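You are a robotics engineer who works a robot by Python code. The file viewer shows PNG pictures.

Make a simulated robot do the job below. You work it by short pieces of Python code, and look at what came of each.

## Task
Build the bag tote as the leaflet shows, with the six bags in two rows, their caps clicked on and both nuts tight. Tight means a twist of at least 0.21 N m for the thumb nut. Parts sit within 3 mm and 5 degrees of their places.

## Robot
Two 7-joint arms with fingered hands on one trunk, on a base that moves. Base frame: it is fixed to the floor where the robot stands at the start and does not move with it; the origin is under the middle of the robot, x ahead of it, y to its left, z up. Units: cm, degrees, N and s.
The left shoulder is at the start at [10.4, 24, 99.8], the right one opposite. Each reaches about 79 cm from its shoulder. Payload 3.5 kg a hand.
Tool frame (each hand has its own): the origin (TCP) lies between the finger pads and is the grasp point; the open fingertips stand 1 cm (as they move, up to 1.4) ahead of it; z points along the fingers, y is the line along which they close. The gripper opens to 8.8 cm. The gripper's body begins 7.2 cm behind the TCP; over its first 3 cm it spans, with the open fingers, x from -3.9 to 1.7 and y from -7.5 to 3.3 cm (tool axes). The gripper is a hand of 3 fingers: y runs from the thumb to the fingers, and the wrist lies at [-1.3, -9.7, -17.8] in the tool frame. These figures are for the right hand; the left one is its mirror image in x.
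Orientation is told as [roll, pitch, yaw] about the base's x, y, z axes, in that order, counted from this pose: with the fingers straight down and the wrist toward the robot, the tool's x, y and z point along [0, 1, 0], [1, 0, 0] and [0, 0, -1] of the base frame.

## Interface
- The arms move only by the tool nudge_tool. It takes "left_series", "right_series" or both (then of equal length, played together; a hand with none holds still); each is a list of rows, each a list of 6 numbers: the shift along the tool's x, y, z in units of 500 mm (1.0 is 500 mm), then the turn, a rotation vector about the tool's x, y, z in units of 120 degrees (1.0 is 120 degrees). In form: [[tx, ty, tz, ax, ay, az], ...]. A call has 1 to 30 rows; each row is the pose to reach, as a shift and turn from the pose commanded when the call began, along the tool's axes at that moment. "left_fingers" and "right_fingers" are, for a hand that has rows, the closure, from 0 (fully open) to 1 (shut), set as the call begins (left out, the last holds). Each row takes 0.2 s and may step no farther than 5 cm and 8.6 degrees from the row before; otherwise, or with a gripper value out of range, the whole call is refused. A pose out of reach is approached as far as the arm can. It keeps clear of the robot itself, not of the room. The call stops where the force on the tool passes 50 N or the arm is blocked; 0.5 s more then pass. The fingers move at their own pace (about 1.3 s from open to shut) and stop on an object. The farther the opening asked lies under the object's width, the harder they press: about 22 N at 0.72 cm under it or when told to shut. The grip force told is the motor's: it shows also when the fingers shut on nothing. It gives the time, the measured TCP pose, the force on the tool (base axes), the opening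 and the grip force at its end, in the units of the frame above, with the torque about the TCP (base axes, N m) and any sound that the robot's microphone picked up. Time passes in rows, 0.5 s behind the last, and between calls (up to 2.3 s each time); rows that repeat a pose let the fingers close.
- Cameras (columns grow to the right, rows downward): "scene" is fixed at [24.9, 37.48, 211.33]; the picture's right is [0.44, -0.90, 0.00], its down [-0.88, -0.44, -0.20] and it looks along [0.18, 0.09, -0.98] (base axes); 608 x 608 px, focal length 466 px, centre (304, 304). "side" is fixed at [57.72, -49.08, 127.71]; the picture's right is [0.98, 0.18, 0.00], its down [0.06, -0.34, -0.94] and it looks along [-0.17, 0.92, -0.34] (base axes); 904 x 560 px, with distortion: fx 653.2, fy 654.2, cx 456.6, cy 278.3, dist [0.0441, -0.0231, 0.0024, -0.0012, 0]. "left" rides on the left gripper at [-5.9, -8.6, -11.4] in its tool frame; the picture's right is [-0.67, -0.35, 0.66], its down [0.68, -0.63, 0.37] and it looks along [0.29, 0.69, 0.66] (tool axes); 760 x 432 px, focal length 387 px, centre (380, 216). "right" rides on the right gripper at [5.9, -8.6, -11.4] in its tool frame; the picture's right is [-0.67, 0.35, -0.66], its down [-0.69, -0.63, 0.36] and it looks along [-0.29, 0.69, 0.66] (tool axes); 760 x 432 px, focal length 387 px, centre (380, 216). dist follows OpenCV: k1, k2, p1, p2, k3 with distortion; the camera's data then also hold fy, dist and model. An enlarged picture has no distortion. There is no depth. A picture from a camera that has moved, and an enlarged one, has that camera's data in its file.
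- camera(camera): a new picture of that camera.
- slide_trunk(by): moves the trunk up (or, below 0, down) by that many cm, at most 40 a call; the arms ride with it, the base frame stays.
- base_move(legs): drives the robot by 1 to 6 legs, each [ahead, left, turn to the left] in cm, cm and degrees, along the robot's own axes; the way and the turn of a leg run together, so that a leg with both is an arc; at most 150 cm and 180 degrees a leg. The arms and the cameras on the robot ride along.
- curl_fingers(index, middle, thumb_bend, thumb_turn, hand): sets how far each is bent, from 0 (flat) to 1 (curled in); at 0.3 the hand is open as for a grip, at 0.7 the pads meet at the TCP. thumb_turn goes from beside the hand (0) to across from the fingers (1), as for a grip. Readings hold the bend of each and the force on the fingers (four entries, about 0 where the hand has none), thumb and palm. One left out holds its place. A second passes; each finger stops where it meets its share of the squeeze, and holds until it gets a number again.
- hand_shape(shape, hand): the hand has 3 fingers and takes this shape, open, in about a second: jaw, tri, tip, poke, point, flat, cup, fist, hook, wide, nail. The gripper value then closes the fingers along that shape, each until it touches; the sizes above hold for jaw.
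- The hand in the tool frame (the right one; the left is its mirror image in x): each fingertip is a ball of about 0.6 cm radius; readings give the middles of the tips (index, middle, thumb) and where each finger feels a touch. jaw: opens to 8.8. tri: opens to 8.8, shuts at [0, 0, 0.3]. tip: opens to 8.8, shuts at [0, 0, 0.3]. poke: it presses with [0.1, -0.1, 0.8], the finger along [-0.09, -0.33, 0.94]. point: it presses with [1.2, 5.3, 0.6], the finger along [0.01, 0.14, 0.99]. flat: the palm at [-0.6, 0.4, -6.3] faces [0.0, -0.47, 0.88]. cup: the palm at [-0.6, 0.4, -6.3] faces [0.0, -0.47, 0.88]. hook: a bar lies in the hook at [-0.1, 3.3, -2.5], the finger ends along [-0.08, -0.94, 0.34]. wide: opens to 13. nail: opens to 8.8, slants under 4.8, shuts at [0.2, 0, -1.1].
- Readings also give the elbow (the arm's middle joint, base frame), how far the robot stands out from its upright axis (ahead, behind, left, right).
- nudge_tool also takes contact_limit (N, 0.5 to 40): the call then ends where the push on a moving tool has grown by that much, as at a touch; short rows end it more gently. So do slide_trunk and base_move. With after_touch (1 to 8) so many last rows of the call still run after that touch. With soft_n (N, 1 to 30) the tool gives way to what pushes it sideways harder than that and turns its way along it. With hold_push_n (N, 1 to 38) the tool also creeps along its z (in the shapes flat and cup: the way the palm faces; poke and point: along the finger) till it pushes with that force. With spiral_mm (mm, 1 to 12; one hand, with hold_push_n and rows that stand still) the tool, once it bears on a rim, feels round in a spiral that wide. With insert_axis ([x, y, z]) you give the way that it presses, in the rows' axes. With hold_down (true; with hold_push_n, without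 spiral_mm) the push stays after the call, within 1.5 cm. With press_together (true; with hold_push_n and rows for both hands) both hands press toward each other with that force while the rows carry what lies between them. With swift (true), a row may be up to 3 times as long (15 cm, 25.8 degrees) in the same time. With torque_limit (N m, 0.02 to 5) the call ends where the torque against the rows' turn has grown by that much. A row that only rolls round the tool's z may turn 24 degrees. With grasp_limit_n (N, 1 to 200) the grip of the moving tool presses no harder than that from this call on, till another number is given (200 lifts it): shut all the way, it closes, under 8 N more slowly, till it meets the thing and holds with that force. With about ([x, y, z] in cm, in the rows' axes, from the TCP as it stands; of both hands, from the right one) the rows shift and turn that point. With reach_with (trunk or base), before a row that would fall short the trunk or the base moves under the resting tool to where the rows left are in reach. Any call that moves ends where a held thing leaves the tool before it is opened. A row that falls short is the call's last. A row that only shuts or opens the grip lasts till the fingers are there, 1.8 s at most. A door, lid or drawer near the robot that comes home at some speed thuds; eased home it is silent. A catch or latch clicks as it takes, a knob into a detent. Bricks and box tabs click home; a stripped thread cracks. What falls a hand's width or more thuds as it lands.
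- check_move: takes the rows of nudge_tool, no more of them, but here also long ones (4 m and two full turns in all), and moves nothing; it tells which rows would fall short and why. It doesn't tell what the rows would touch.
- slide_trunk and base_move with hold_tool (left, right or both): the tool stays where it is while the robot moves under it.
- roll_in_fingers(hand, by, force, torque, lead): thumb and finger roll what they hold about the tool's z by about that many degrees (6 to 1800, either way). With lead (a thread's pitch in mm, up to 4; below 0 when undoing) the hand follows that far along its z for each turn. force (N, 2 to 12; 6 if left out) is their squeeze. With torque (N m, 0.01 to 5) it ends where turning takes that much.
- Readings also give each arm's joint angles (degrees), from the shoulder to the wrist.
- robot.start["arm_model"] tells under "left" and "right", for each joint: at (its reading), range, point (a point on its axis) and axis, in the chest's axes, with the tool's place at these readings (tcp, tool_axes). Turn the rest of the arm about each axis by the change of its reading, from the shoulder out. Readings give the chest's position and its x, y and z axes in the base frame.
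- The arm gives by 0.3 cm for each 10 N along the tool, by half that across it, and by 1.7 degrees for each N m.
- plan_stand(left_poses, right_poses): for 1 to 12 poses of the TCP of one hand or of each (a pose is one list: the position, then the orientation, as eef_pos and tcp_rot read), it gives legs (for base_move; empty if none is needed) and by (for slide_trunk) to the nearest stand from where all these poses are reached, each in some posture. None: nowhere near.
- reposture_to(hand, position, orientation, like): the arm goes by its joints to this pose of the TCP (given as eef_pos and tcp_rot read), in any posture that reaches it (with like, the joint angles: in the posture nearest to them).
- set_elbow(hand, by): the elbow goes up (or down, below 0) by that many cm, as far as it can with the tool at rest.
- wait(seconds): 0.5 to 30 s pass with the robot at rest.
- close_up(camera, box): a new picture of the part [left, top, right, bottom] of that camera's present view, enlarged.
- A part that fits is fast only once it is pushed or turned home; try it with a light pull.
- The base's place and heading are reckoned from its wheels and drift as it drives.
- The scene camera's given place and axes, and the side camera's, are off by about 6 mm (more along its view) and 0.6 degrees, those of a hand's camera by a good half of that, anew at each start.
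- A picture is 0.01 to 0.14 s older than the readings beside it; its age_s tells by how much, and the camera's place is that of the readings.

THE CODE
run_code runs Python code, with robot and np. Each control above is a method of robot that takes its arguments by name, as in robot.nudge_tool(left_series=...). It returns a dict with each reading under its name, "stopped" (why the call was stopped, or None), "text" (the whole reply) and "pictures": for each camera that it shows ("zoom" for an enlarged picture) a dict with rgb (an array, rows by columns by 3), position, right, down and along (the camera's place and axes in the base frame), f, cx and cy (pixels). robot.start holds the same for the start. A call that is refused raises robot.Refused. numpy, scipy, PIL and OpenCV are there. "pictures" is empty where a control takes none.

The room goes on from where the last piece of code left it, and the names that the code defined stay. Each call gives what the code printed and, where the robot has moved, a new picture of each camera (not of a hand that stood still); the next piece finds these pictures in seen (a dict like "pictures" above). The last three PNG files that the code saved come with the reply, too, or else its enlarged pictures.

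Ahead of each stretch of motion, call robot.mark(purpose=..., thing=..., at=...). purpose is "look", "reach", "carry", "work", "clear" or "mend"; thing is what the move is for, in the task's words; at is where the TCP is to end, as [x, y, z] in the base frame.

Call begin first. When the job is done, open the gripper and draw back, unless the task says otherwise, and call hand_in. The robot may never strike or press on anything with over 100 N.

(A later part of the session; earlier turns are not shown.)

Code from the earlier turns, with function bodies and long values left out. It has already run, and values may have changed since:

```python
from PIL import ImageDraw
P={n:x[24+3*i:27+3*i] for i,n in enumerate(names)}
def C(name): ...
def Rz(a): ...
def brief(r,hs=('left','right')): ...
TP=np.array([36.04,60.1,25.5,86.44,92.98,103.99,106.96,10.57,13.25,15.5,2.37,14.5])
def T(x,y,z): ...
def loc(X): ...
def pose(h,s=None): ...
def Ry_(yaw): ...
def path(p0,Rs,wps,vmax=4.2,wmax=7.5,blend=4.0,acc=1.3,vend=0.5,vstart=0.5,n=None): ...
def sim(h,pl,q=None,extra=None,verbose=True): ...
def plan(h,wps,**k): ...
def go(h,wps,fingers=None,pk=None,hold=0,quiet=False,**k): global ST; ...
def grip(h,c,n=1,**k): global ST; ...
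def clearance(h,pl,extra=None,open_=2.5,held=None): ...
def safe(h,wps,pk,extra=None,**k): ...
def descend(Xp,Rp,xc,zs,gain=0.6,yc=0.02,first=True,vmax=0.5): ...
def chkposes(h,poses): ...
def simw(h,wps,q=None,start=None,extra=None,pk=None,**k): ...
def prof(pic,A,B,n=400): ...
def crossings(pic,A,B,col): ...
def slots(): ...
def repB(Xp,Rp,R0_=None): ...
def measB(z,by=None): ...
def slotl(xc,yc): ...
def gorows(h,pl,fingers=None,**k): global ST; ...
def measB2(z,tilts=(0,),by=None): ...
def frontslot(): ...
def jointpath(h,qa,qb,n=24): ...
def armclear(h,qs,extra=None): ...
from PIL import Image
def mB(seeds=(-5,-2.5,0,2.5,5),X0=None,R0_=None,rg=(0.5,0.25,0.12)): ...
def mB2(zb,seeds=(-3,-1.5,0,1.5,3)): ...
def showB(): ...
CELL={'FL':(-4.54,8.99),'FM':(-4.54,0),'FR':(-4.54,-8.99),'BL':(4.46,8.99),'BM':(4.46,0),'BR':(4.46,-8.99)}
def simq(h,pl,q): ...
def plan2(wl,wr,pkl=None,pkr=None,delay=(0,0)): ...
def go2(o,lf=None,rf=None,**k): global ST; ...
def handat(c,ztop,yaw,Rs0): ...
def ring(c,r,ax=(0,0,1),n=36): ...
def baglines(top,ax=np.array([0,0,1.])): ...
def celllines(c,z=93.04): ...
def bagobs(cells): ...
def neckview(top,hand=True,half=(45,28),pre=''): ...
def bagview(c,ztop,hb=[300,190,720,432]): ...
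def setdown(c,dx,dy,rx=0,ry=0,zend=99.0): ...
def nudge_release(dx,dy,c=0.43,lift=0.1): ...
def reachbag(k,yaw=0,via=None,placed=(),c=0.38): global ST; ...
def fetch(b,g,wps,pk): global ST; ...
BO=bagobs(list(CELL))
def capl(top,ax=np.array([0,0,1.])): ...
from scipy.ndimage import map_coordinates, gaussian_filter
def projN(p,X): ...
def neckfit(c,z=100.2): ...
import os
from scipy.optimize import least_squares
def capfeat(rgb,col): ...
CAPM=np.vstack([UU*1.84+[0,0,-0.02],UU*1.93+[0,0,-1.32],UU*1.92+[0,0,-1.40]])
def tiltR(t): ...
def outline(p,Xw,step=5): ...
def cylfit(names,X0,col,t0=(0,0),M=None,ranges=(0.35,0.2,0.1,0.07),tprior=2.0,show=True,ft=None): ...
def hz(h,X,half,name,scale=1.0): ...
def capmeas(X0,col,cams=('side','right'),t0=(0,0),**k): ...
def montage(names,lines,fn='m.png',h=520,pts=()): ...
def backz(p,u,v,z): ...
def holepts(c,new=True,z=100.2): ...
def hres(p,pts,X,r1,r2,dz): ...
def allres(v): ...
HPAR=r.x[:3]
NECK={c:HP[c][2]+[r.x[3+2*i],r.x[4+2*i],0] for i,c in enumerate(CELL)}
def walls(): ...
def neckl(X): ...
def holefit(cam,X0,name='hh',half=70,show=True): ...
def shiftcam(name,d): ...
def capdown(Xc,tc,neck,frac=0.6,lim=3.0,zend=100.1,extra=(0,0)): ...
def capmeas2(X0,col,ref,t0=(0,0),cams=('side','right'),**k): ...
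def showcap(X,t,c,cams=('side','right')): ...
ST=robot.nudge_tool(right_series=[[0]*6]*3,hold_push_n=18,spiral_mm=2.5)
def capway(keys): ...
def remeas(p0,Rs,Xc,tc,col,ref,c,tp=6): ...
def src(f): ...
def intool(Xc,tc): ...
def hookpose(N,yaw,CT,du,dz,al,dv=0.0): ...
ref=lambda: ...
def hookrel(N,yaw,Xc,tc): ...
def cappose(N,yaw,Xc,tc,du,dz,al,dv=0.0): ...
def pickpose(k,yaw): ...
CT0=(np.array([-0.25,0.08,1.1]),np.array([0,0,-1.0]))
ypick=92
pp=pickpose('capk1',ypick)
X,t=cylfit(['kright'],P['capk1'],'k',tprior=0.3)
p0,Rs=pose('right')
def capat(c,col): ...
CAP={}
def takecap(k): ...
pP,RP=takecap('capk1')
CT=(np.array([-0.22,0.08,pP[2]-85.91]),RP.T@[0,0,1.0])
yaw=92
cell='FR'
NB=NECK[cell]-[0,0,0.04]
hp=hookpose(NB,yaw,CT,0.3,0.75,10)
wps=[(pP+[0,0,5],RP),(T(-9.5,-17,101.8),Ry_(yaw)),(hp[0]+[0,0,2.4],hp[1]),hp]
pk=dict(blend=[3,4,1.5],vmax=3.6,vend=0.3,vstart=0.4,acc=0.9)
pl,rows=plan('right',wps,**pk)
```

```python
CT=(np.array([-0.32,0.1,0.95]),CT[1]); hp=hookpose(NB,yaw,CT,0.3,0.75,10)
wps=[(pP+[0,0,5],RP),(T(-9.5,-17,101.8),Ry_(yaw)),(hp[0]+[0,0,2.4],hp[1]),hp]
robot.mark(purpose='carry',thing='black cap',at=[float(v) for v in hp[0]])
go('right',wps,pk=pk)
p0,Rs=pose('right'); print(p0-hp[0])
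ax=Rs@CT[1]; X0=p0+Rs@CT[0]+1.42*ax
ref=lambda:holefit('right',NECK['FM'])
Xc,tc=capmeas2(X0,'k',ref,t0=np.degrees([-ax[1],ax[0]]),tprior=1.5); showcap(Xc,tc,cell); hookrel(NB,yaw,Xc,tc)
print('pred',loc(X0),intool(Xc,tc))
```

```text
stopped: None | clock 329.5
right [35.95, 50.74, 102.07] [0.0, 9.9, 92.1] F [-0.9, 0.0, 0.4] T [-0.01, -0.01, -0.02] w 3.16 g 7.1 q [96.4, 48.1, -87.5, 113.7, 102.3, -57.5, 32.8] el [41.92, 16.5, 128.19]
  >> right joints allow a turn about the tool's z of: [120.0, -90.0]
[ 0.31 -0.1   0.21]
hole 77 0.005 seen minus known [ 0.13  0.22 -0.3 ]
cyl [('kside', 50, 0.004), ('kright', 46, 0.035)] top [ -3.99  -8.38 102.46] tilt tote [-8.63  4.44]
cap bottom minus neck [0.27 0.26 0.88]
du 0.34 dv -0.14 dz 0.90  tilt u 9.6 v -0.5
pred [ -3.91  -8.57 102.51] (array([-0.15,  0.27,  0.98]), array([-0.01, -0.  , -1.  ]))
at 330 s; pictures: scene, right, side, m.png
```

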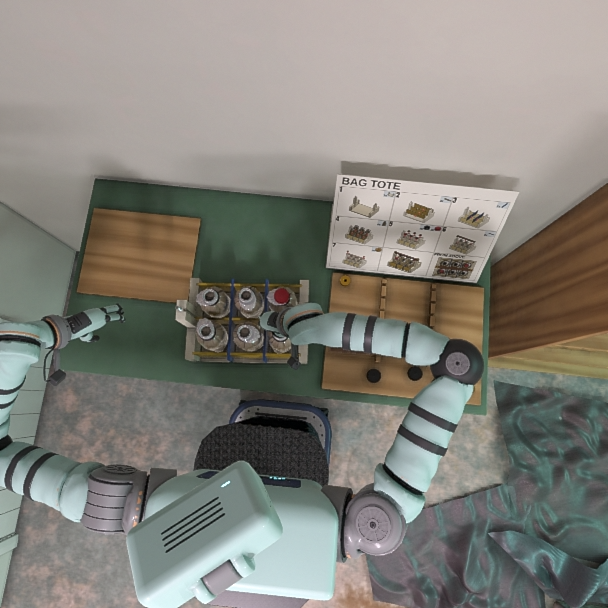

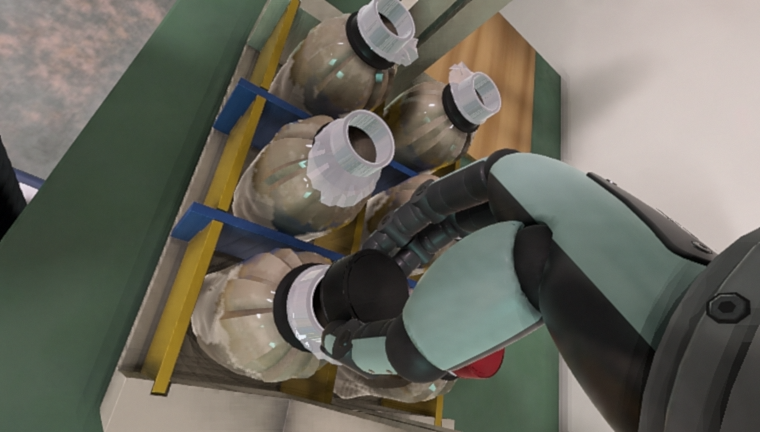

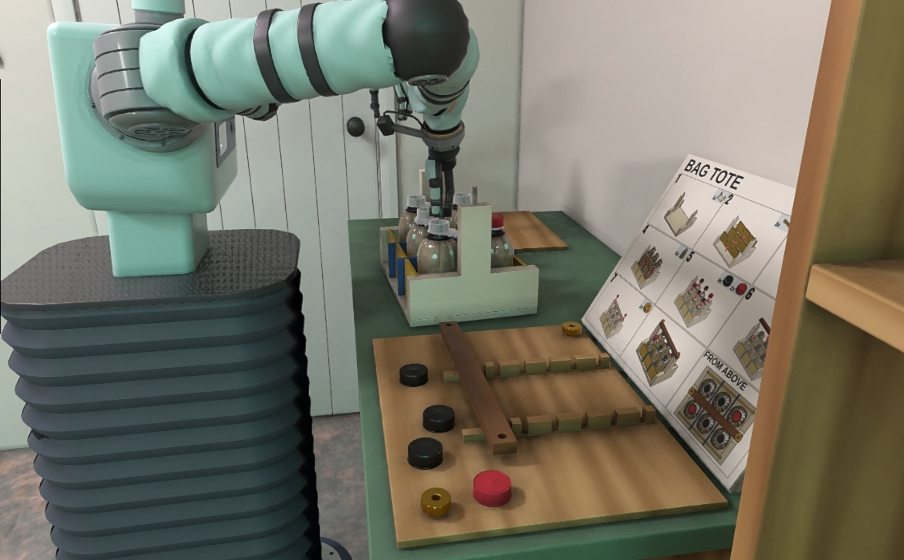

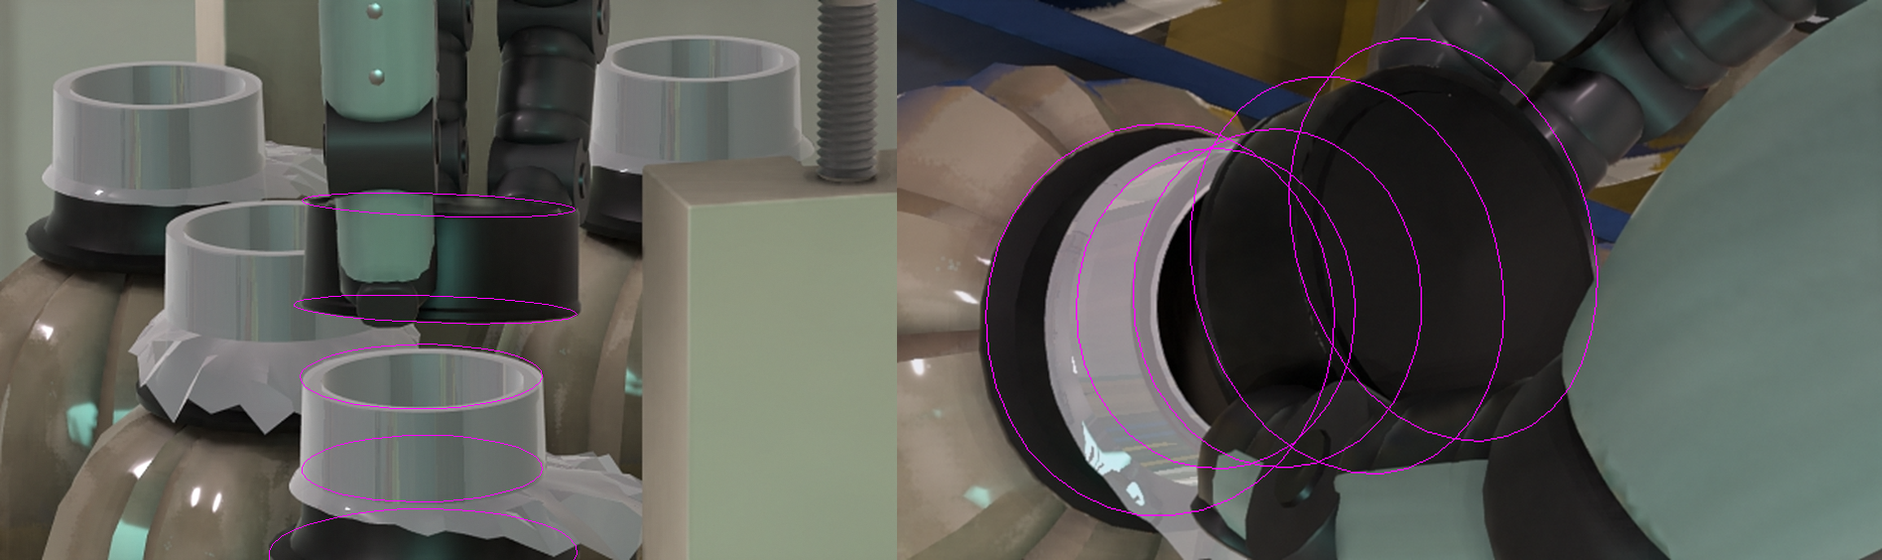

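```python
def bright(name,fn,gam=0.45,lines=()):
    p=C(name); a=(255*(np.clip(p['rgb']/140.,0,1))**gam).astype(np.uint8); im=Image.fromarray(a); s=1.6; im=im.resize((int(im.width*s),int(im.height*s)),Image.LANCZOS); d=ImageDraw.Draw(im)
    for a_,b_ in lines: d.line([tuple(np.array(projN(p,a_))*s+0.3),tuple(np.array(projN(p,b_))*s+0.3)],fill=(255,0,255))
    im.save(fn)
bright('kright','m0.png')
p=C('kright'); print(p['rgb'].shape); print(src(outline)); print(CAPM.shape, np.unique(np.round(np.c_[np.hypot(CAPM[:,0],CAPM[:,1]),CAPM[:,2]],2),axis=0)); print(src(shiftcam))
```

```text
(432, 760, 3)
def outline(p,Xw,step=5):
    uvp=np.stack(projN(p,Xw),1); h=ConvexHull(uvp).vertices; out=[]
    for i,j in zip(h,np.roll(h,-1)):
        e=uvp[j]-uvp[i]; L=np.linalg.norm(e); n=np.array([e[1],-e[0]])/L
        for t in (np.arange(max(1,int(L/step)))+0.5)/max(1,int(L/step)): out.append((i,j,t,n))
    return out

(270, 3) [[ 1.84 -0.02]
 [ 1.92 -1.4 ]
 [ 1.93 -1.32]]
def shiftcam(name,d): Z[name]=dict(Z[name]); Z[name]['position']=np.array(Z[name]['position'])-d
at 330 s; pictures: m0.png
```

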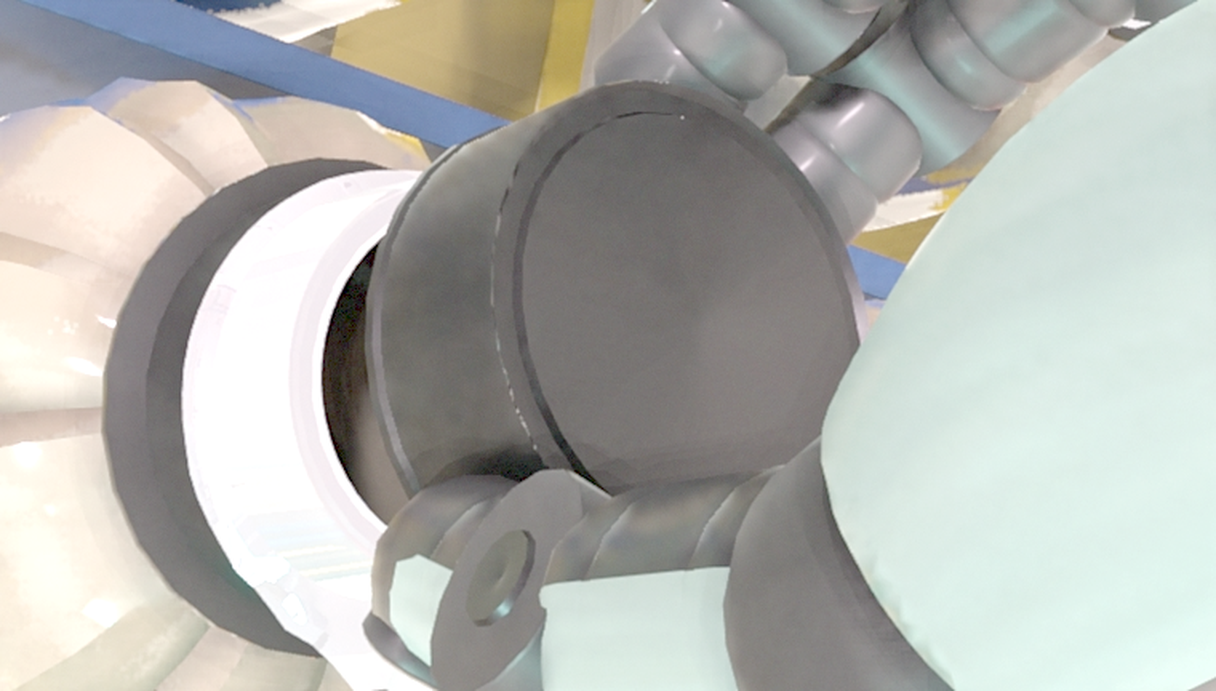

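```python
def cylfit2(names,X0,t0=(0,0),ranges=(0.3,0.15,0.08,0.05),tprior=1.5,xprior=0.4,show=True,M=None):
    M=CAPM if M is None else M
    pics=[C(n) for n in names]; Fs=[np.stack([gaussian_filter(np.log(p['rgb'][...,i].astype(float)+6),1.1) for i in range(3)]) for p in pics]
    xx=np.r_[X0,t0].astype(float); x00=xx.copy()
    for rg in ranges:
        obs=[]; cnt=[]
        for k,(p,F) in enumerate(zip(pics,Fs)):
            Xw=xx[:3]+M@tiltR(xx[3:]).T; sc=p['f']/((xx[:3]-p['position'])@p['along']); n0=len(obs)
            for i,j,t,n in outline(p,Xw):
                m=M[i]*(1-t)+M[j]*t; u=np.array(projN(p,xx[:3]+tiltR(xx[3:])@m))
                s=np.arange(-rg*sc-2,rg*sc+2.01,0.5); q=u+s[:,None]*n
                if q.min()<1 or q[:,0].max()>F.shape[2]-2 or q[:,1].max()>F.shape[1]-2: continue
                f=np.stack([map_coordinates(F[c],[q[:,1],q[:,0]],order=1) for c in range(3)]); g=np.linalg.norm(np.gradient(f,0.5,axis=1),axis=0)/1.73
                ii=np.argmax(np.minimum(g,0.12)*np.exp(-0.5*(s/(rg*sc))**2)+0.05*g)
                while 0<ii<len(s)-1 and g[ii+1]>g[ii]: ii+=1
                while 0<ii<len(s)-1 and g[ii-1]>g[ii]: ii-=1
                if g[ii]<0.035 or ii<1 or ii>len(s)-2: continue
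                ins=np.exp(f[:,max(0,ii-7)])-6
                if ins[1]>60: continue
                obs.append((k,m,u+s[ii]*n,n,sc))
            cnt.append(len(obs)-n0)
        K=np.array([o_[0] for o_ in obs]); Mm=np.array([o_[1] for o_ in obs]); Uo=np.array([o_[2] for o_ in obs]); Nn=np.array([o_[3] for o_ in obs]); Sc=np.array([o_[4] for o_ in obs])
        def res(v):
            Xw=v[:3]+Mm@tiltR(v[3:]).T; r=np.zeros(len(K))
            for k,p in enumerate(pics):
                s=K==k
                if s.any(): r[s]=((np.stack(projN(p,Xw[s]),1)-Uo[s])*Nn[s]).sum(1)/Sc[s]
            return r
        def full(v):
            r=res(v)/max(0.025,rg/4); return np.r_[np.sign(r)*np.sqrt(np.log1p(r*r))*0.5,(v[:3]-x00[:3])/xprior,(v[3:]-x00[3:])/tprior]
        xx=least_squares(full,xx).x
    rr=np.abs(res(xx))
    if show: print('cyl2',[(n,c,round(float(np.median(rr[K==k])),3) if c else None) for k,(n,c) in enumerate(zip(names,cnt))],'top',loc(xx[:3]),'tilt tote',(np.r_[xx[3:],0]@Rz(TP[2]))[:2])
    return xx[:3],xx[3:]
def showb(names,lines,fn='m.png',h=520):
    ims=[]
    for n in names:
        bright(n,'tmp.png',lines=lines); im=Image.open('tmp.png').copy(); ims.append(np.array(im.resize((int(im.width*h/im.height),h),Image.LANCZOS)))
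    os.remove('tmp.png'); Image.fromarray(np.hstack(ims)).save(fn)
t0=np.degrees([-ax[1],ax[0]])
for st in (X0,X0+Rz(TP[2])@[0,-0.2,0],Xc):
    X,t=cylfit2(['kside','kright'],st,t0); hookrel(NB,yaw,X,t)
X,t=cylfit2(['kside','kright'],X0,t0)
nk=NB; showb(['kside','kright'],capl(X,tiltR(t)@[0,0,1])+ring(nk,1.65)+ring(nk,1.37)+ring(nk-[0,0,2.46],2.12))
```

```text
cyl2 [('kside', 71, 0.004), ('kright', 101, 0.013)] top [ -3.97  -8.62 102.53] tilt tote [-8.43  3.87]
du 0.14 dv -0.27 dz 0.97  tilt u 9.2 v -0.1
cyl2 [('kside', 71, 0.007), ('kright', 99, 0.011)] top [ -3.97  -8.63 102.53] tilt tote [-8.43  3.88]
du 0.13 dv -0.27 dz 0.97  tilt u 9.2 v -0.1
cyl2 [('kside', 78, 0.004), ('kright', 82, 0.02)] top [ -3.98  -8.48 102.48] tilt tote [-8.85  4.43]
du 0.24 dv -0.19 dz 0.92  tilt u 9.8 v -0.4
cyl2 [('kside', 71, 0.004), ('kright', 101, 0.013)] top [ -3.97  -8.62 102.53] tilt tote [-8.43  3.87]
at 330 s; pictures: m.png
```

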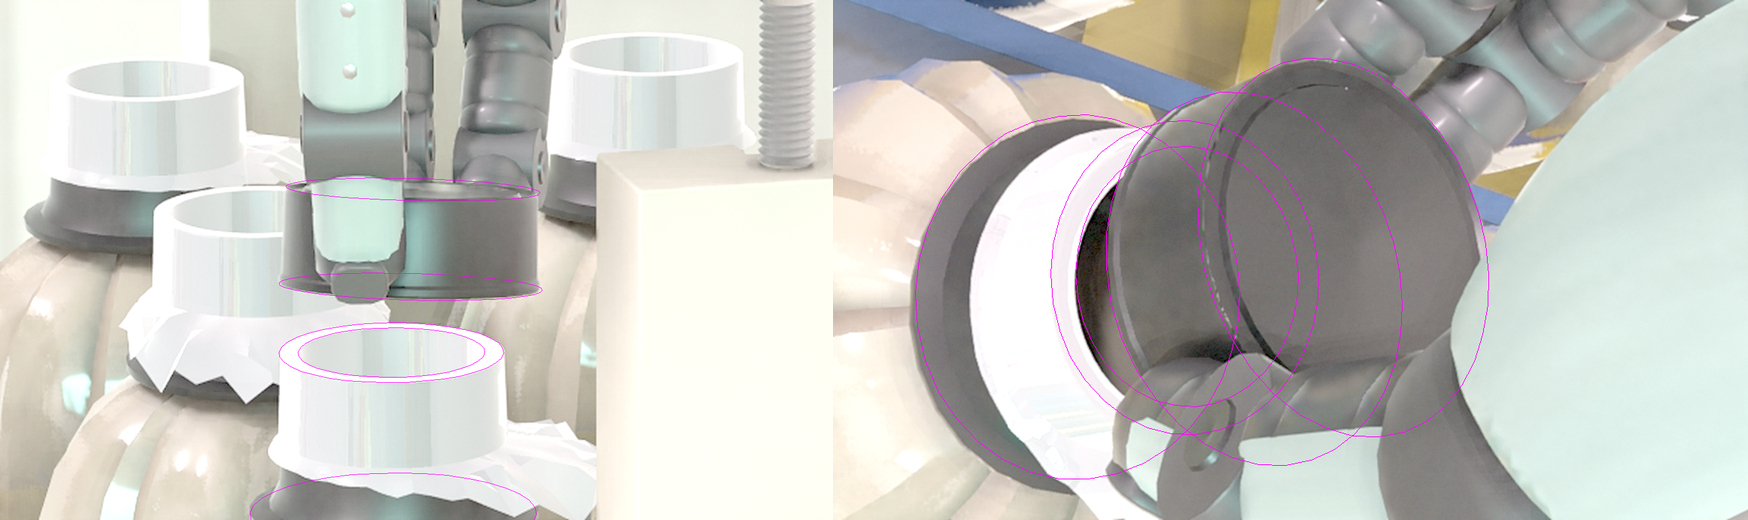

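```python
HOOK=[(0.3,0.65,10),(0.34,0.3,10),(0.33,0.12,10),(0.12,0.07,10),(-0.08,0.06,10),(-0.2,0.04,10),(-0.22,-0.17,7),(-0.22,-0.37,4),(-0.18,-0.58,1),(-0.08,-0.8,0),(0,-1.05,0),(0,-1.25,0),(0,-1.42,0)]
def hookon(cell,yaw,Xc,tc,thing):
    NB=NECK[cell]-[0,0,0.04]; p0,Rs=pose('right')
    pl=[cappose(NB,yaw,Xc,tc,*s) for s in HOOK]
    robot.mark(purpose='work',thing=thing,at=[float(v) for v in pl[-1][0]])
    gorows('right',pl,contact_limit=4.5); brief(ST,('right',))
    print('read minus asked',pose('right')[0]-pl[-1][0], ST['right_finger forces']); return p0,Rs
def remeas2(p0,Rs,Xc,tc,ref,cell,yaw,cams=('side','right'),dz=0):
    p1,R1=pose('right'); Rq=R1@Rs.T; ax=Rq@tiltR(tc)@[0,0,1]; X0=p1+Rq@(Xc-p0)+[0,0,dz]
    return meas2(X0,ax,ref,cell,yaw,cams)
def meas2(X0,ax,ref,cell,yaw,cams=('side','right'),col='k'):
    H={'side':38,'right':110,'left':50,'scene':25}; d=ref()
    for c in cams: hz(c,X0+[0,0,-1.2],H[c],'k'+c)
    shiftcam('kright',d); names=['k'+c for c in cams]; t0=np.degrees([-ax[1],ax[0]])
    X,t=cylfit2(names,X0,t0) if col=='k' else cylfit(names,X0,'r',t0,tprior=1.5)
    nk=NECK[cell]-[0,0,0.04]; hookrel(nk,yaw,X,t); print('cap top off cell',(loc(X)[:2]-CELL[cell]).round(2))
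    showb(names,capl(X,tiltR(t)@[0,0,1])+ring(nk,1.65)+ring(nk,1.37)+ring(nk-[0,0,2.46],2.12)); return X,t
Xc,tc=X,(np.array(t)+t0)/2
p0,Rs=hookon(cell,yaw,Xc,tc,'black cap')
Xc,tc=remeas2(p0,Rs,Xc,tc,ref,cell,yaw,dz=0.1)
```

```text
stopped: stopped in row 13 (right hand): the force on the tool changed by as much as was asked; the commanded pose now lies on the row's line, as far along as the tool got | clock 332.8
right [35.49, 50.56, 99.81] [0.1, 0.1, 91.9] F [1.3, -1.1, 2.0] T [-0.01, 0.03, -0.04] w 3.09 g 9.3 q [88.7, 52.1, -86.3, 119.0, 86.8, -46.9, 34.2] el [41.99, 13.43, 125.24]
  >> right joints allow a turn about the tool's z of: [90.0, -110.0] | heard: snap | stopped in row 13 (right hand): the force on the tool changed by as much as was asked; the commanded pose now lies on the row's line, as far along as the tool got
read minus asked [-0.2   0.12  0.12] [4.5, 2.6, 0.0, 0.1, 7.4, 0.0]
hole 61 0.003 seen minus known [ 0.42  0.54 -0.53]
cyl2 [('kside', 91, 0.009), ('kright', 74, 0.019)] top [ -4.45  -8.81 100.54] tilt tote [-0.28  0.11]
du -0.01 dv 0.09 dz -1.04  tilt u 0.3 v 0.0
cap top off cell [0.09 0.18]
at 333 s; pictures: scene, right, side, m.png
```

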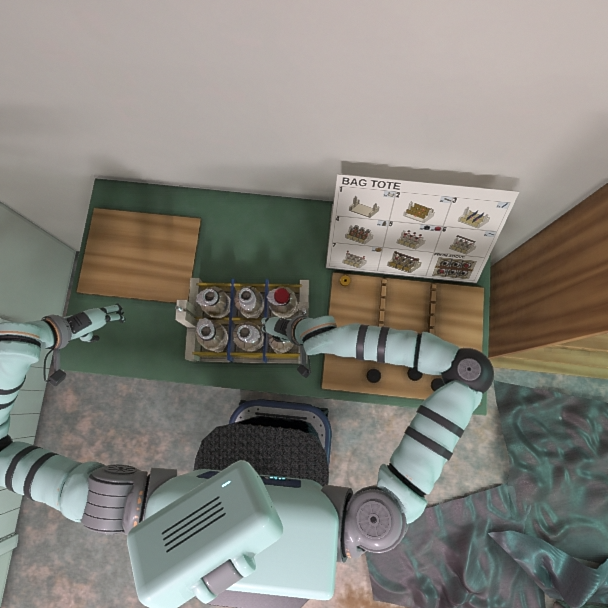

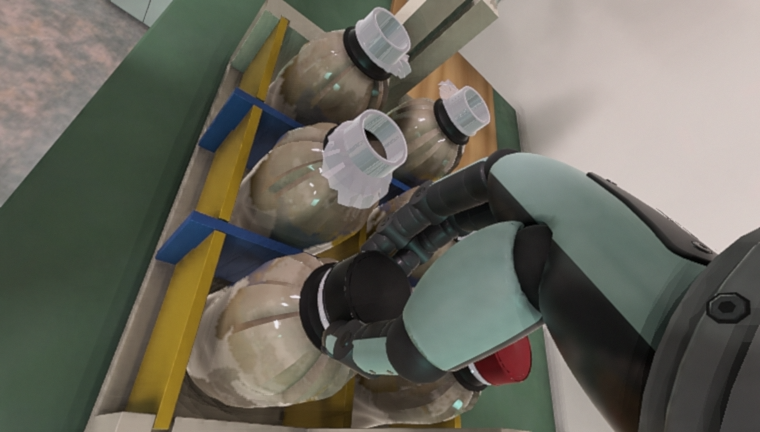

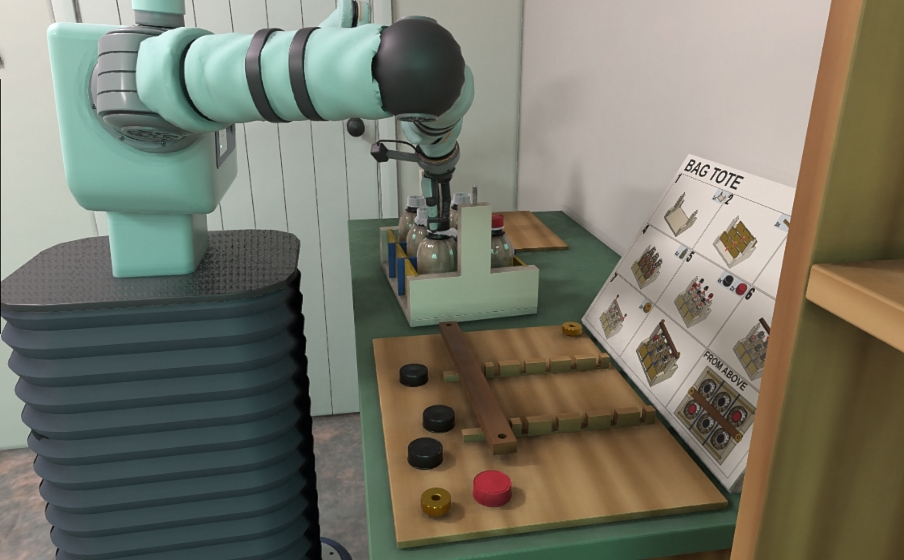

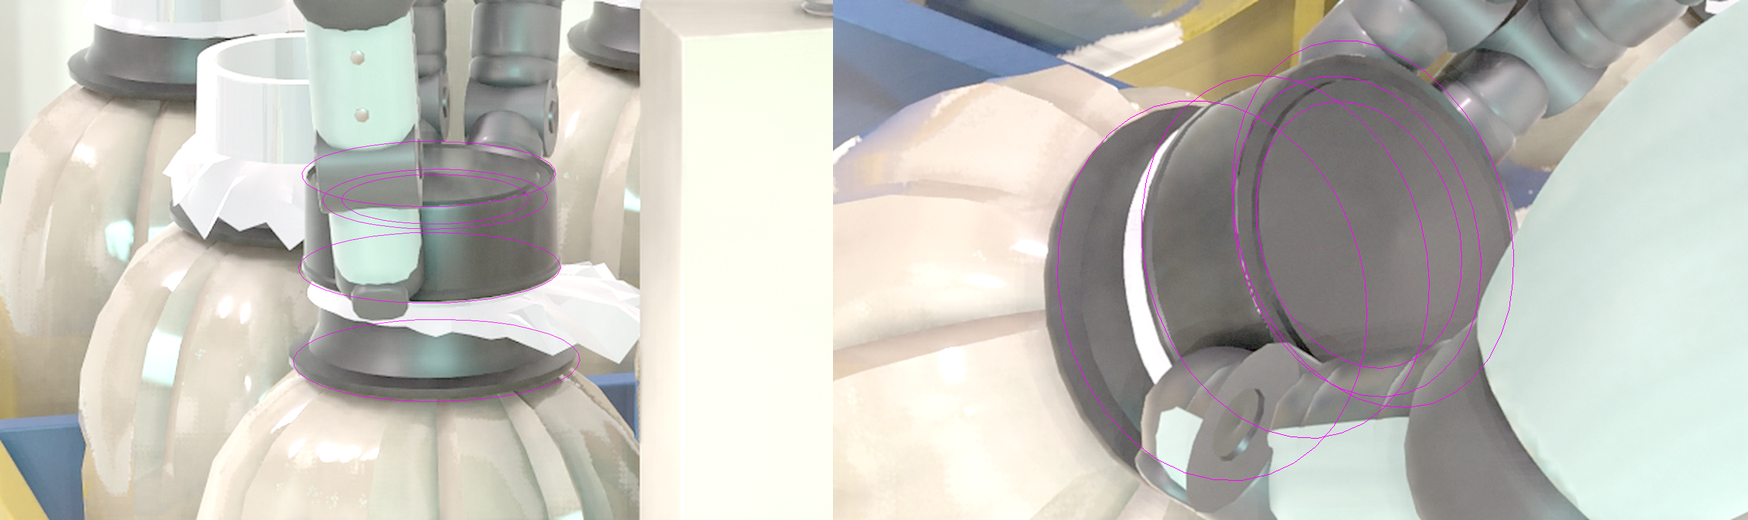

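```python
def pullcheck(shift,up=0.52):
    p0,Rs=pose('right'); d=Rz(TP[2])@np.r_[shift,0]
    gorows('right',[(p0+[0,0,up*0.6],Rs),(p0+0.5*d+[0,0,up],Rs),(p0+d+[0,0,up],Rs),(p0+d+[0,0,up],Rs)]); brief(ST,('right',)); print('moved',(pose('right')[0]-p0)@Rz(TP[2])); return p0,Rs
def setdown(shift=(0,0),down=0.45):
    p0,Rs=pose('right'); d=Rz(TP[2])@np.r_[shift,0]
    gorows('right',[(p0+d-[0,0,down*0.55],Rs),(p0+d-[0,0,down],Rs)]); brief(ST,('right',)); return p0,Rs
def holefit2(cam,cells,half=70,sig=0.13,show=True):
    """seen minus known from the dark holes of open necks, with a firm prior"""
    pics=[]; 
    for c in cells:
        hz(cam,NECK[c],half,'hh'+c); p=C('hh'+c); pics.append((c,p,gaussian_filter(p['rgb'].astype(float).mean(2),1.0)))
    d=np.zeros(3)
    for rg in (0.3,0.12):
        allo=[]
        for c,p,G in pics:
            X=NECK[c]+d; sc=p['f']/((X-p['position'])@p['along']); obs=[]
            for rr,dz in ((HPAR[0],0),(HPAR[1],HPAR[2])):
                for a in np.linspace(0,2*np.pi,120,endpoint=False):
                    e=np.array([np.cos(a),np.sin(a),0]); m=rr*e-[0,0,dz]; u=np.array(projN(p,X+m))
                    o2=backz(p,u[:1],u[1:],X[2]-(HPAR[2]-dz))[0]
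                    if np.linalg.norm(o2[:2]-X[:2])>1.25: continue
                    tg=np.array(projN(p,X+m+0.01*np.array([-e[1],e[0],0])))-u; n=np.array([tg[1],-tg[0]]); n/=np.linalg.norm(n)
                    if n@(np.array(projN(p,X+m+0.01*e))-u)<0: n=-n
                    s=np.linspace(-rg,rg,41)*sc; q=u+s[:,None]*n
                    if q.min()<1 or q[:,0].max()>G.shape[1]-2 or q[:,1].max()>G.shape[0]-2: continue
                    f=map_coordinates(G,[q[:,1],q[:,0]],order=1); g=np.gradient(f); i=np.argmax(np.where(f<140,g,-9))
                    if f[-3:].mean()-f[:3].mean()>45 and 1<i<39: obs.append((m,u+s[i]*n,n))
            if len(obs)>10: allo.append((c,p,sc)+tuple(np.array(a) for a in zip(*obs)))
        def res(v):
            r=np.concatenate([((np.stack(projN(p,NECK[c]+v+Mm),1)-Uo)*Nn).sum(1)/sc/0.03 for c,p,sc,Mm,Uo,Nn in allo])
            return np.r_[np.sign(r)*np.sqrt(np.log1p(r*r))*0.25,v/sig]
        d=least_squares(res,d).x
    if show: print('holes',[(o[0],len(o[3])) for o in allo],'seen minus known',(d@Rz(TP[2])).round(2))
    return d
ref=lambda:holefit2('right',['FM'])
Xc,tc=meas2(Xc-Rz(TP[2])@[0,0.12,0],np.array([0,0,1.]),ref,cell,yaw)
```

```text
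holes [('FM', 61)] seen minus known [ 0.02 -0.02 -0.03]
cyl2 [('kside', 87, 0.023), ('kright', 89, 0.01)] top [ -4.34  -8.64 100.5 ] tilt tote [-0.11 -0.21]
du 0.19 dv 0.05 dz -1.08  tilt u 0.0 v 0.2
cap top off cell [0.2  0.35]
at 333 s; pictures: m.png
```

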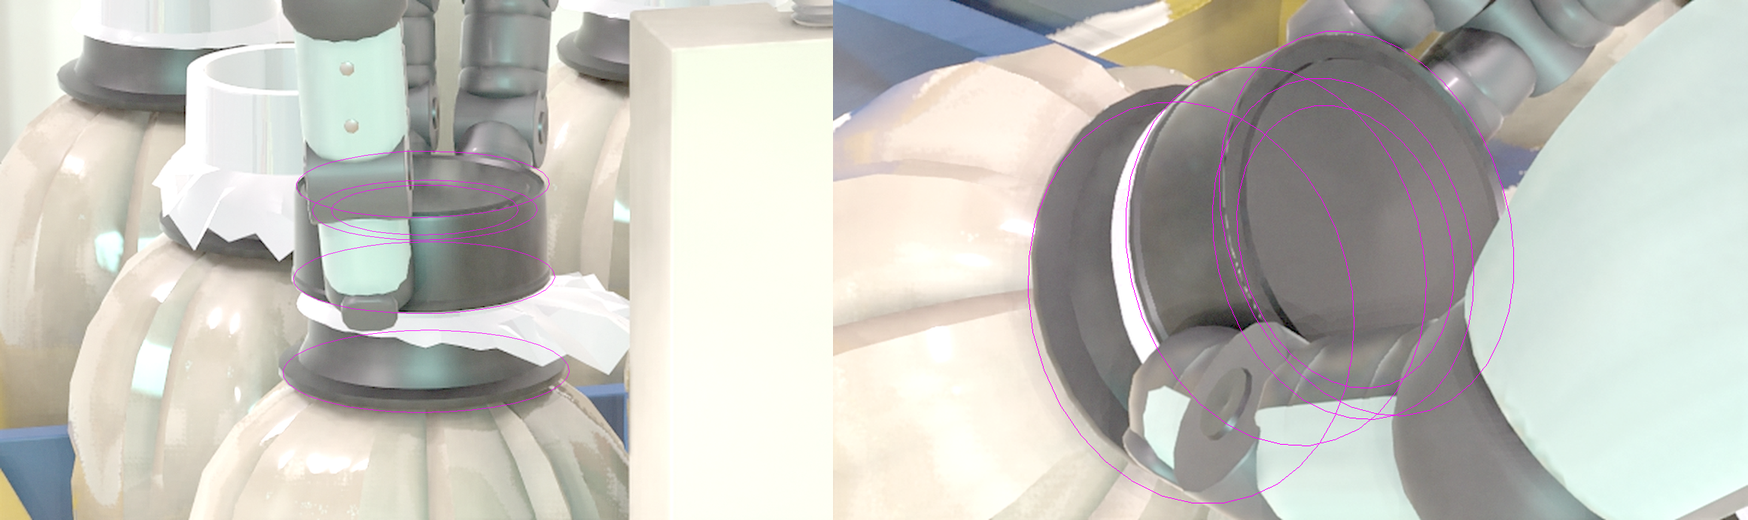

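```python
COL={'BR':'r','FL':'r','FR':'k','FM':'k','BM':'k','BL':'k'}
def refs(cam,holes=(),caps=(),sig=0.2,show=True):
    A=np.eye(3)/sig**2; b_=np.zeros(3); out=[]
    for c in holes:
        try: d=holefit2(cam,[c],show=False); X=NECK[c]; p=C('hh'+c)
        except Exception as e: print('no hole',c); continue
        out.append((c,d,X-p['position']))
    for c in caps:
        X=CAP[c]; hz(cam,X-[0,0,.7],80,'hh'+c); p=C('hh'+c)
        Y,t=(cylfit(['hh'+c],X,'r',tprior=0.05,show=False) if COL[c]=='r' else cylfit2(['hh'+c],X,tprior=0.05,xprior=0.15,show=False))
        out.append((c,Y-X,X-[0,0,.7]-p['position']))
    for c,d,r in out:
        r=r/np.linalg.norm(r); Q=(np.eye(3)-np.outer(r,r))/0.04**2; A+=Q; b_+=Q@d
    dd=np.linalg.solve(A,b_)
    if show: print('refs',[(c,round(float(np.linalg.norm(np.cross(d-dd,r/np.linalg.norm(r)))),2)) for c,d,r in out],'seen minus known',(dd@Rz(TP[2])).round(2))
    return dd
CAP['BR'][2]=100.45
ref=lambda:refs('right',['FM'],['BR'])
Xc,tc=meas2(Xc-Rz(TP[2])@[0.1,0.12,0],np.array([0,0,1.]),ref,cell,yaw)
showb(['hhBR'],capl(CAP['BR'],np.array([0,0,1.])),'m0.png')
```

```text
refs [('FM', 0.03), ('BR', 0.03)] seen minus known [ 0.03 -0.01  0.01]
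cyl2 [('kside', 88, 0.016), ('kright', 89, 0.008)] top [ -4.37  -8.67 100.5 ] tilt tote [-0.31  0.06]
du 0.15 dv 0.07 dz -1.08  tilt u 0.3 v 0.1
cap top off cell [0.17 0.32]
at 333 s; pictures: m.png, m0.png
```

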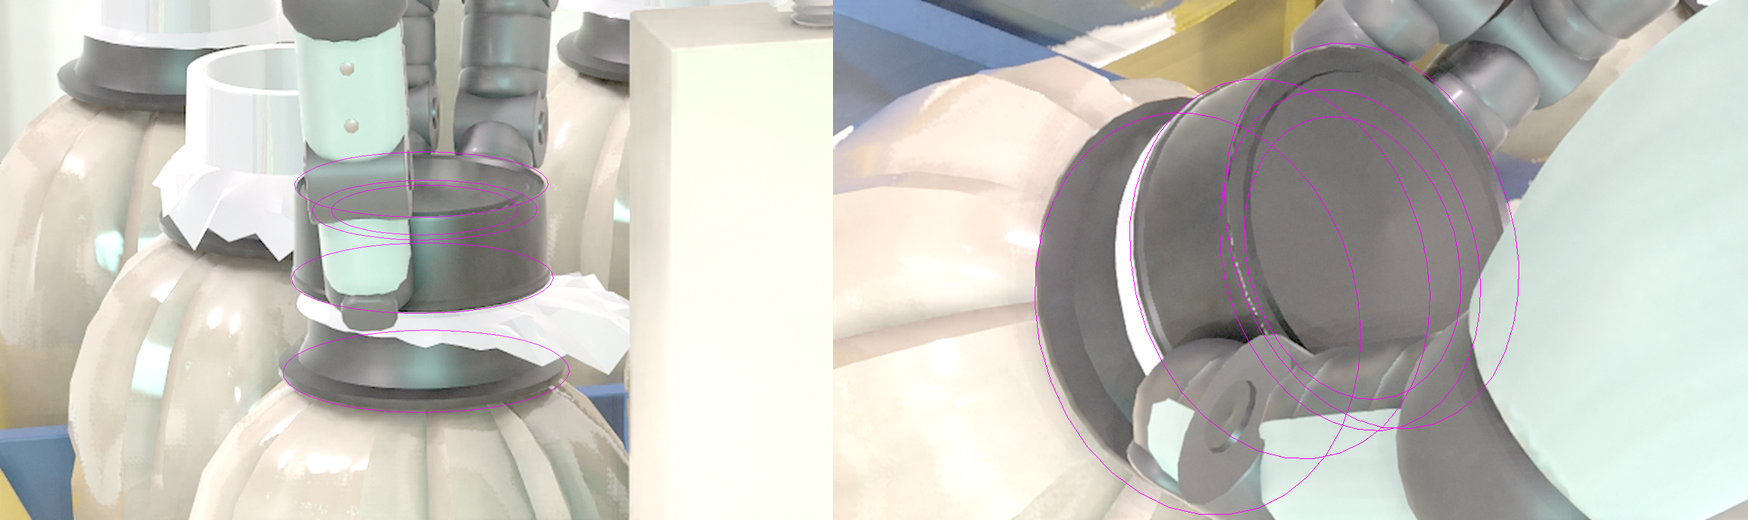

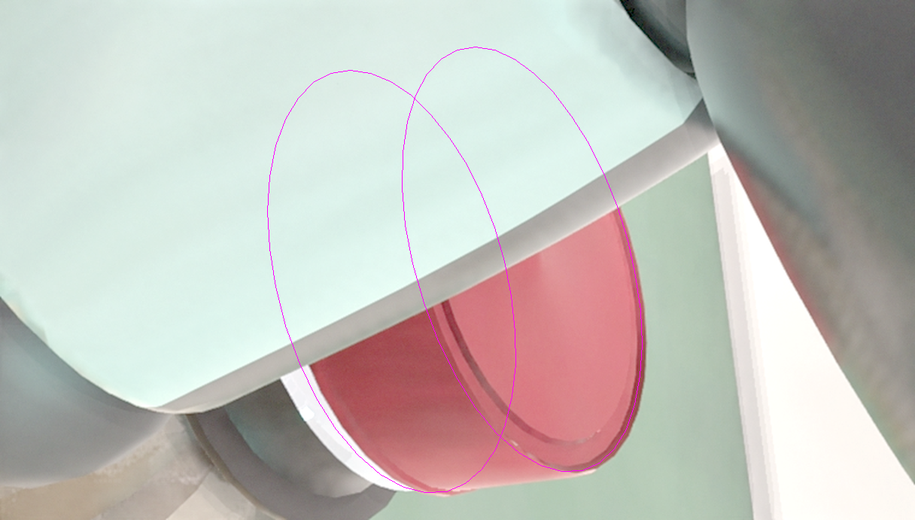

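```python
CAP['BR']=backz(C('cBR'),*[np.array([v]) for v in projN(C('cBR'),CAP['BR'])],100.5)[0]
p0,Rs=pullcheck((-0.13,-0.25))
Xc,tc=remeas2(p0,Rs,Xc,tc,ref,cell,yaw,dz=-0.1)
```

```text
stopped: None | clock 333.6
right [35.59, 50.33, 100.28] [0.1, 0.1, 92.0] F [-1.8, 0.0, -2.5] T [0.01, 0.01, -0.01] w 3.04 g 9.1 q [88.9, 52.8, -86.1, 119.7, 87.4, -47.0, 34.0] el [42.23, 12.97, 124.99]
  >> right joints allow a turn about the tool's z of: [90.0, -110.0]
moved [-0.01 -0.25  0.47]
refs [('FM', 0.01), ('BR', 0.01)] seen minus known [ 0.02 -0.04  0.02]
cyl2 [('kside', 90, 0.02), ('kright', 87, 0.009)] top [ -4.54  -8.89 100.78] tilt tote [0.61 0.1 ]
du -0.10 dv 0.15 dz -0.80  tilt u -0.5 v -0.3
cap top off cell [0.  0.1]
at 334 s; pictures: scene, right, side, m.png
```

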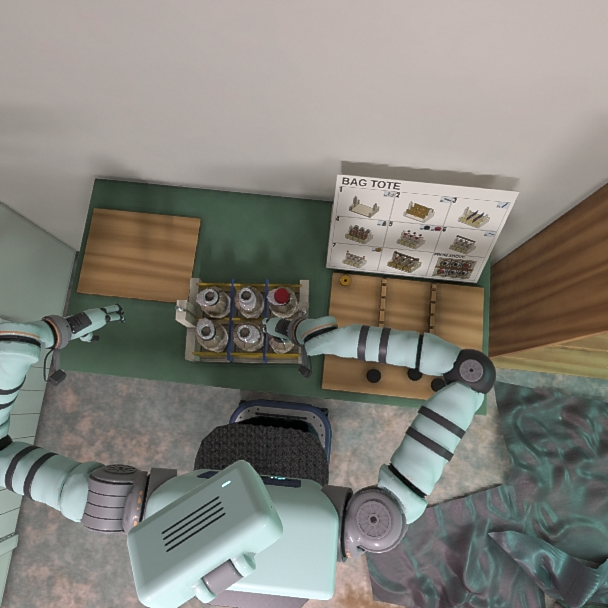

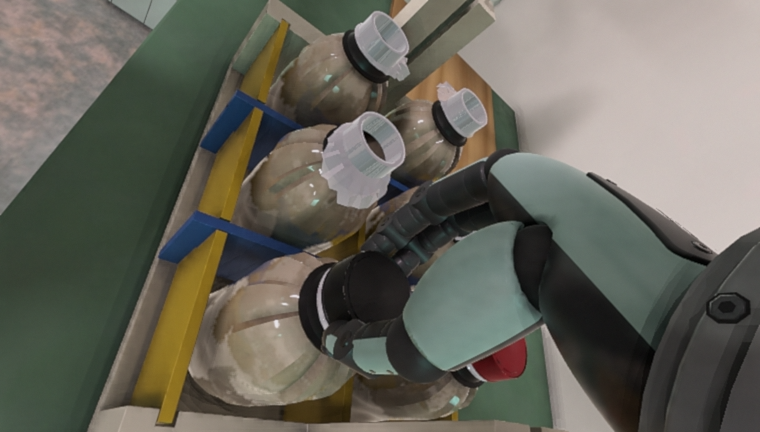

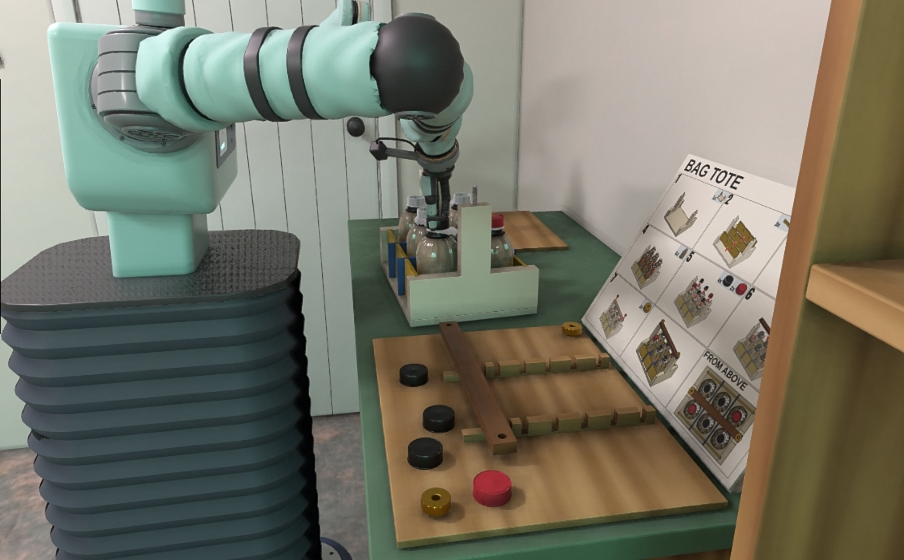

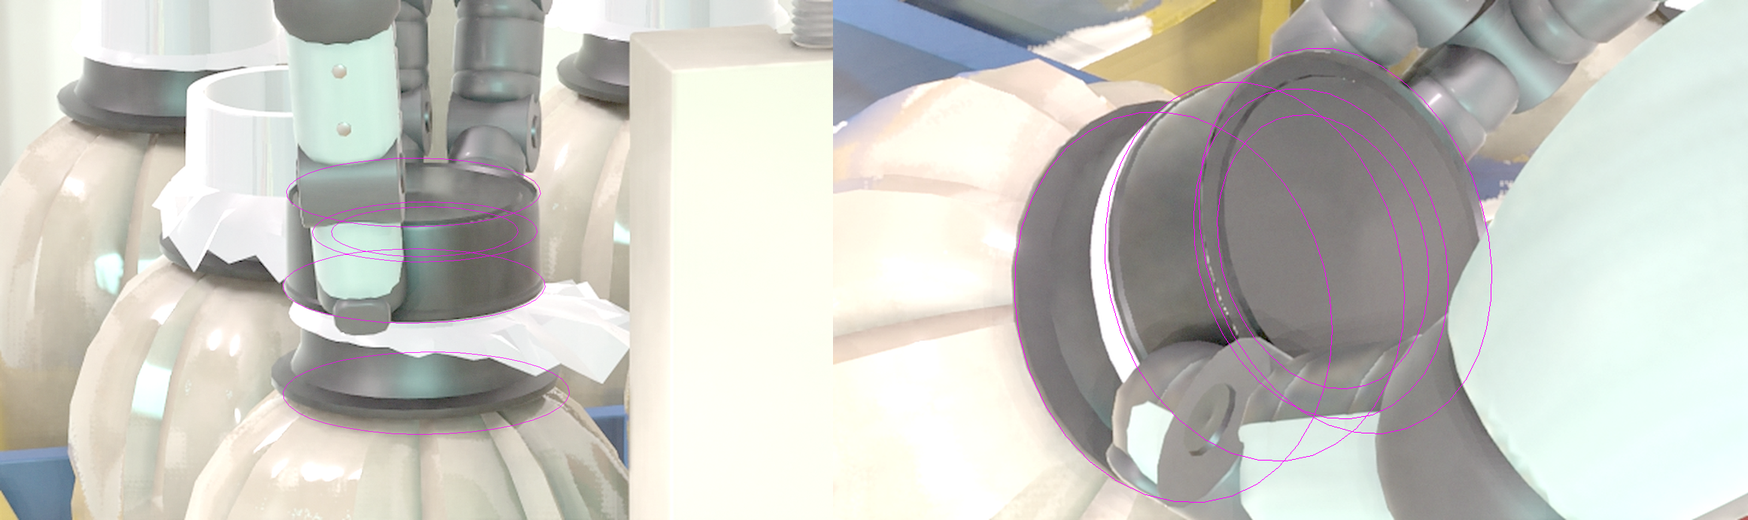

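```python
setdown((0,-0.05),0.42)
p0,Rs=pose('right')
for ypick in (85,92,100):
    pp=pickpose('capk2',ypick)
    wps=[(p0+[0,0,3.6],Rs),(T(-9.0,-16,102.5),Ry_(ypick)),(T(-10.5,-26,96),Ry_(ypick)),(pp[0]+[0,0,3.5],pp[1]),pp]
    pk=dict(blend=[2,4,4,2.5],vmax=3.8,vend=0.35,vstart=0.4,acc=1.0)
    safe('right',wps,pk,extra=BO,open_=5.1)
    pl,rows=plan('right',wps,**pk); print(robot.check_move(right_series=rows)['text'][:200])
```

```text
stopped: None | clock 334.2
right [35.63, 50.31, 100.07] [0.1, 0.0, 91.9] F [-0.3, 0.5, -1.8] T [-0.04, 0.02, -0.01] w 3.04 g 8.9 q [88.6, 52.7, -86.2, 119.6, 86.7, -46.8, 34.2] el [42.17, 12.92, 125.2]
  >> right joints allow a turn about the tool's z of: [90.0, -110.0]
14 rows
sim q [ 53.  90. -88. 126.  86. -20. -14.] margin 8 err 0.0 elbow uv [ 27. -17. 123.] {('palm', 'postR'): np.float64(3.7)}
hand clearance {('th', 'postR'): 3.0, ('th', 'bagFR'): 0.6, ('th2', 'postR'): 2.9, ('fi', 'postR'): 2.6, ('fi', 'bagFM'): 3.1, ('fi', 'bagFR'): 0.0, ('fi2', 'postR'): 2.5, ('fi2', 'bagFR'): 2.4}
every row is in reach
right fingertips at the last pose, as now bent (base frame): [[37.8, 26.5, 86.7], [39.2, 26.5, 86.7], [37.9, 22.3, 86.8]]
14 rows
sim q [ 50.  89. -84. 124. 103. -25. -33.] margin 11 err 0.0 elbow uv [ 27. -17. 122.] {('palm', 'postR'): np.float64(3.7)}
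hand clearance {('th', 'postR'): 3.0, ('th', 'bagFR'): 0.7, ('th2', 'postR'): 2.9, ('fi', 'postR'): 2.8, ('fi', 'bagFM'): 3.1, ('fi', 'bagFR'): 0.0, ('fi2', 'postR'): 2.8, ('fi2', 'bagFR'): 2.4}
every row is in reach
right fingertips at the last pose, as now bent (base frame): [[37.6, 26.4, 86.7], [39.0, 26.6, 86.7], [38.2, 22.3, 86.8]]
14 rows
sim q [ 47.  87. -78. 121. 115. -33. -47.] margin 14 err 0.0 elbow uv [ 27. -17. 121.] {('palm', 'postR'): np.float64(3.7)}
hand clearance {('th', 'postR'): 3.0, ('th', 'bagFR'): 0.7, ('th2', 'postR'): 2.9, ('fi', 'postR'): 3.1, ('fi', 'bagFM'): 3.1, ('fi', 'bagFR'): 0.0, ('fi2', 'postR'): 3.1, ('fi2', 'bagFR'): 2.4}
every row is in reach
right fingertips at the last pose, as now bent (base frame): [[37.3, 26.3, 86.7], [38.7, 26.6, 86.7], [38.5, 22.3, 86.8]]
at 334 s; pictures: scene, side
```

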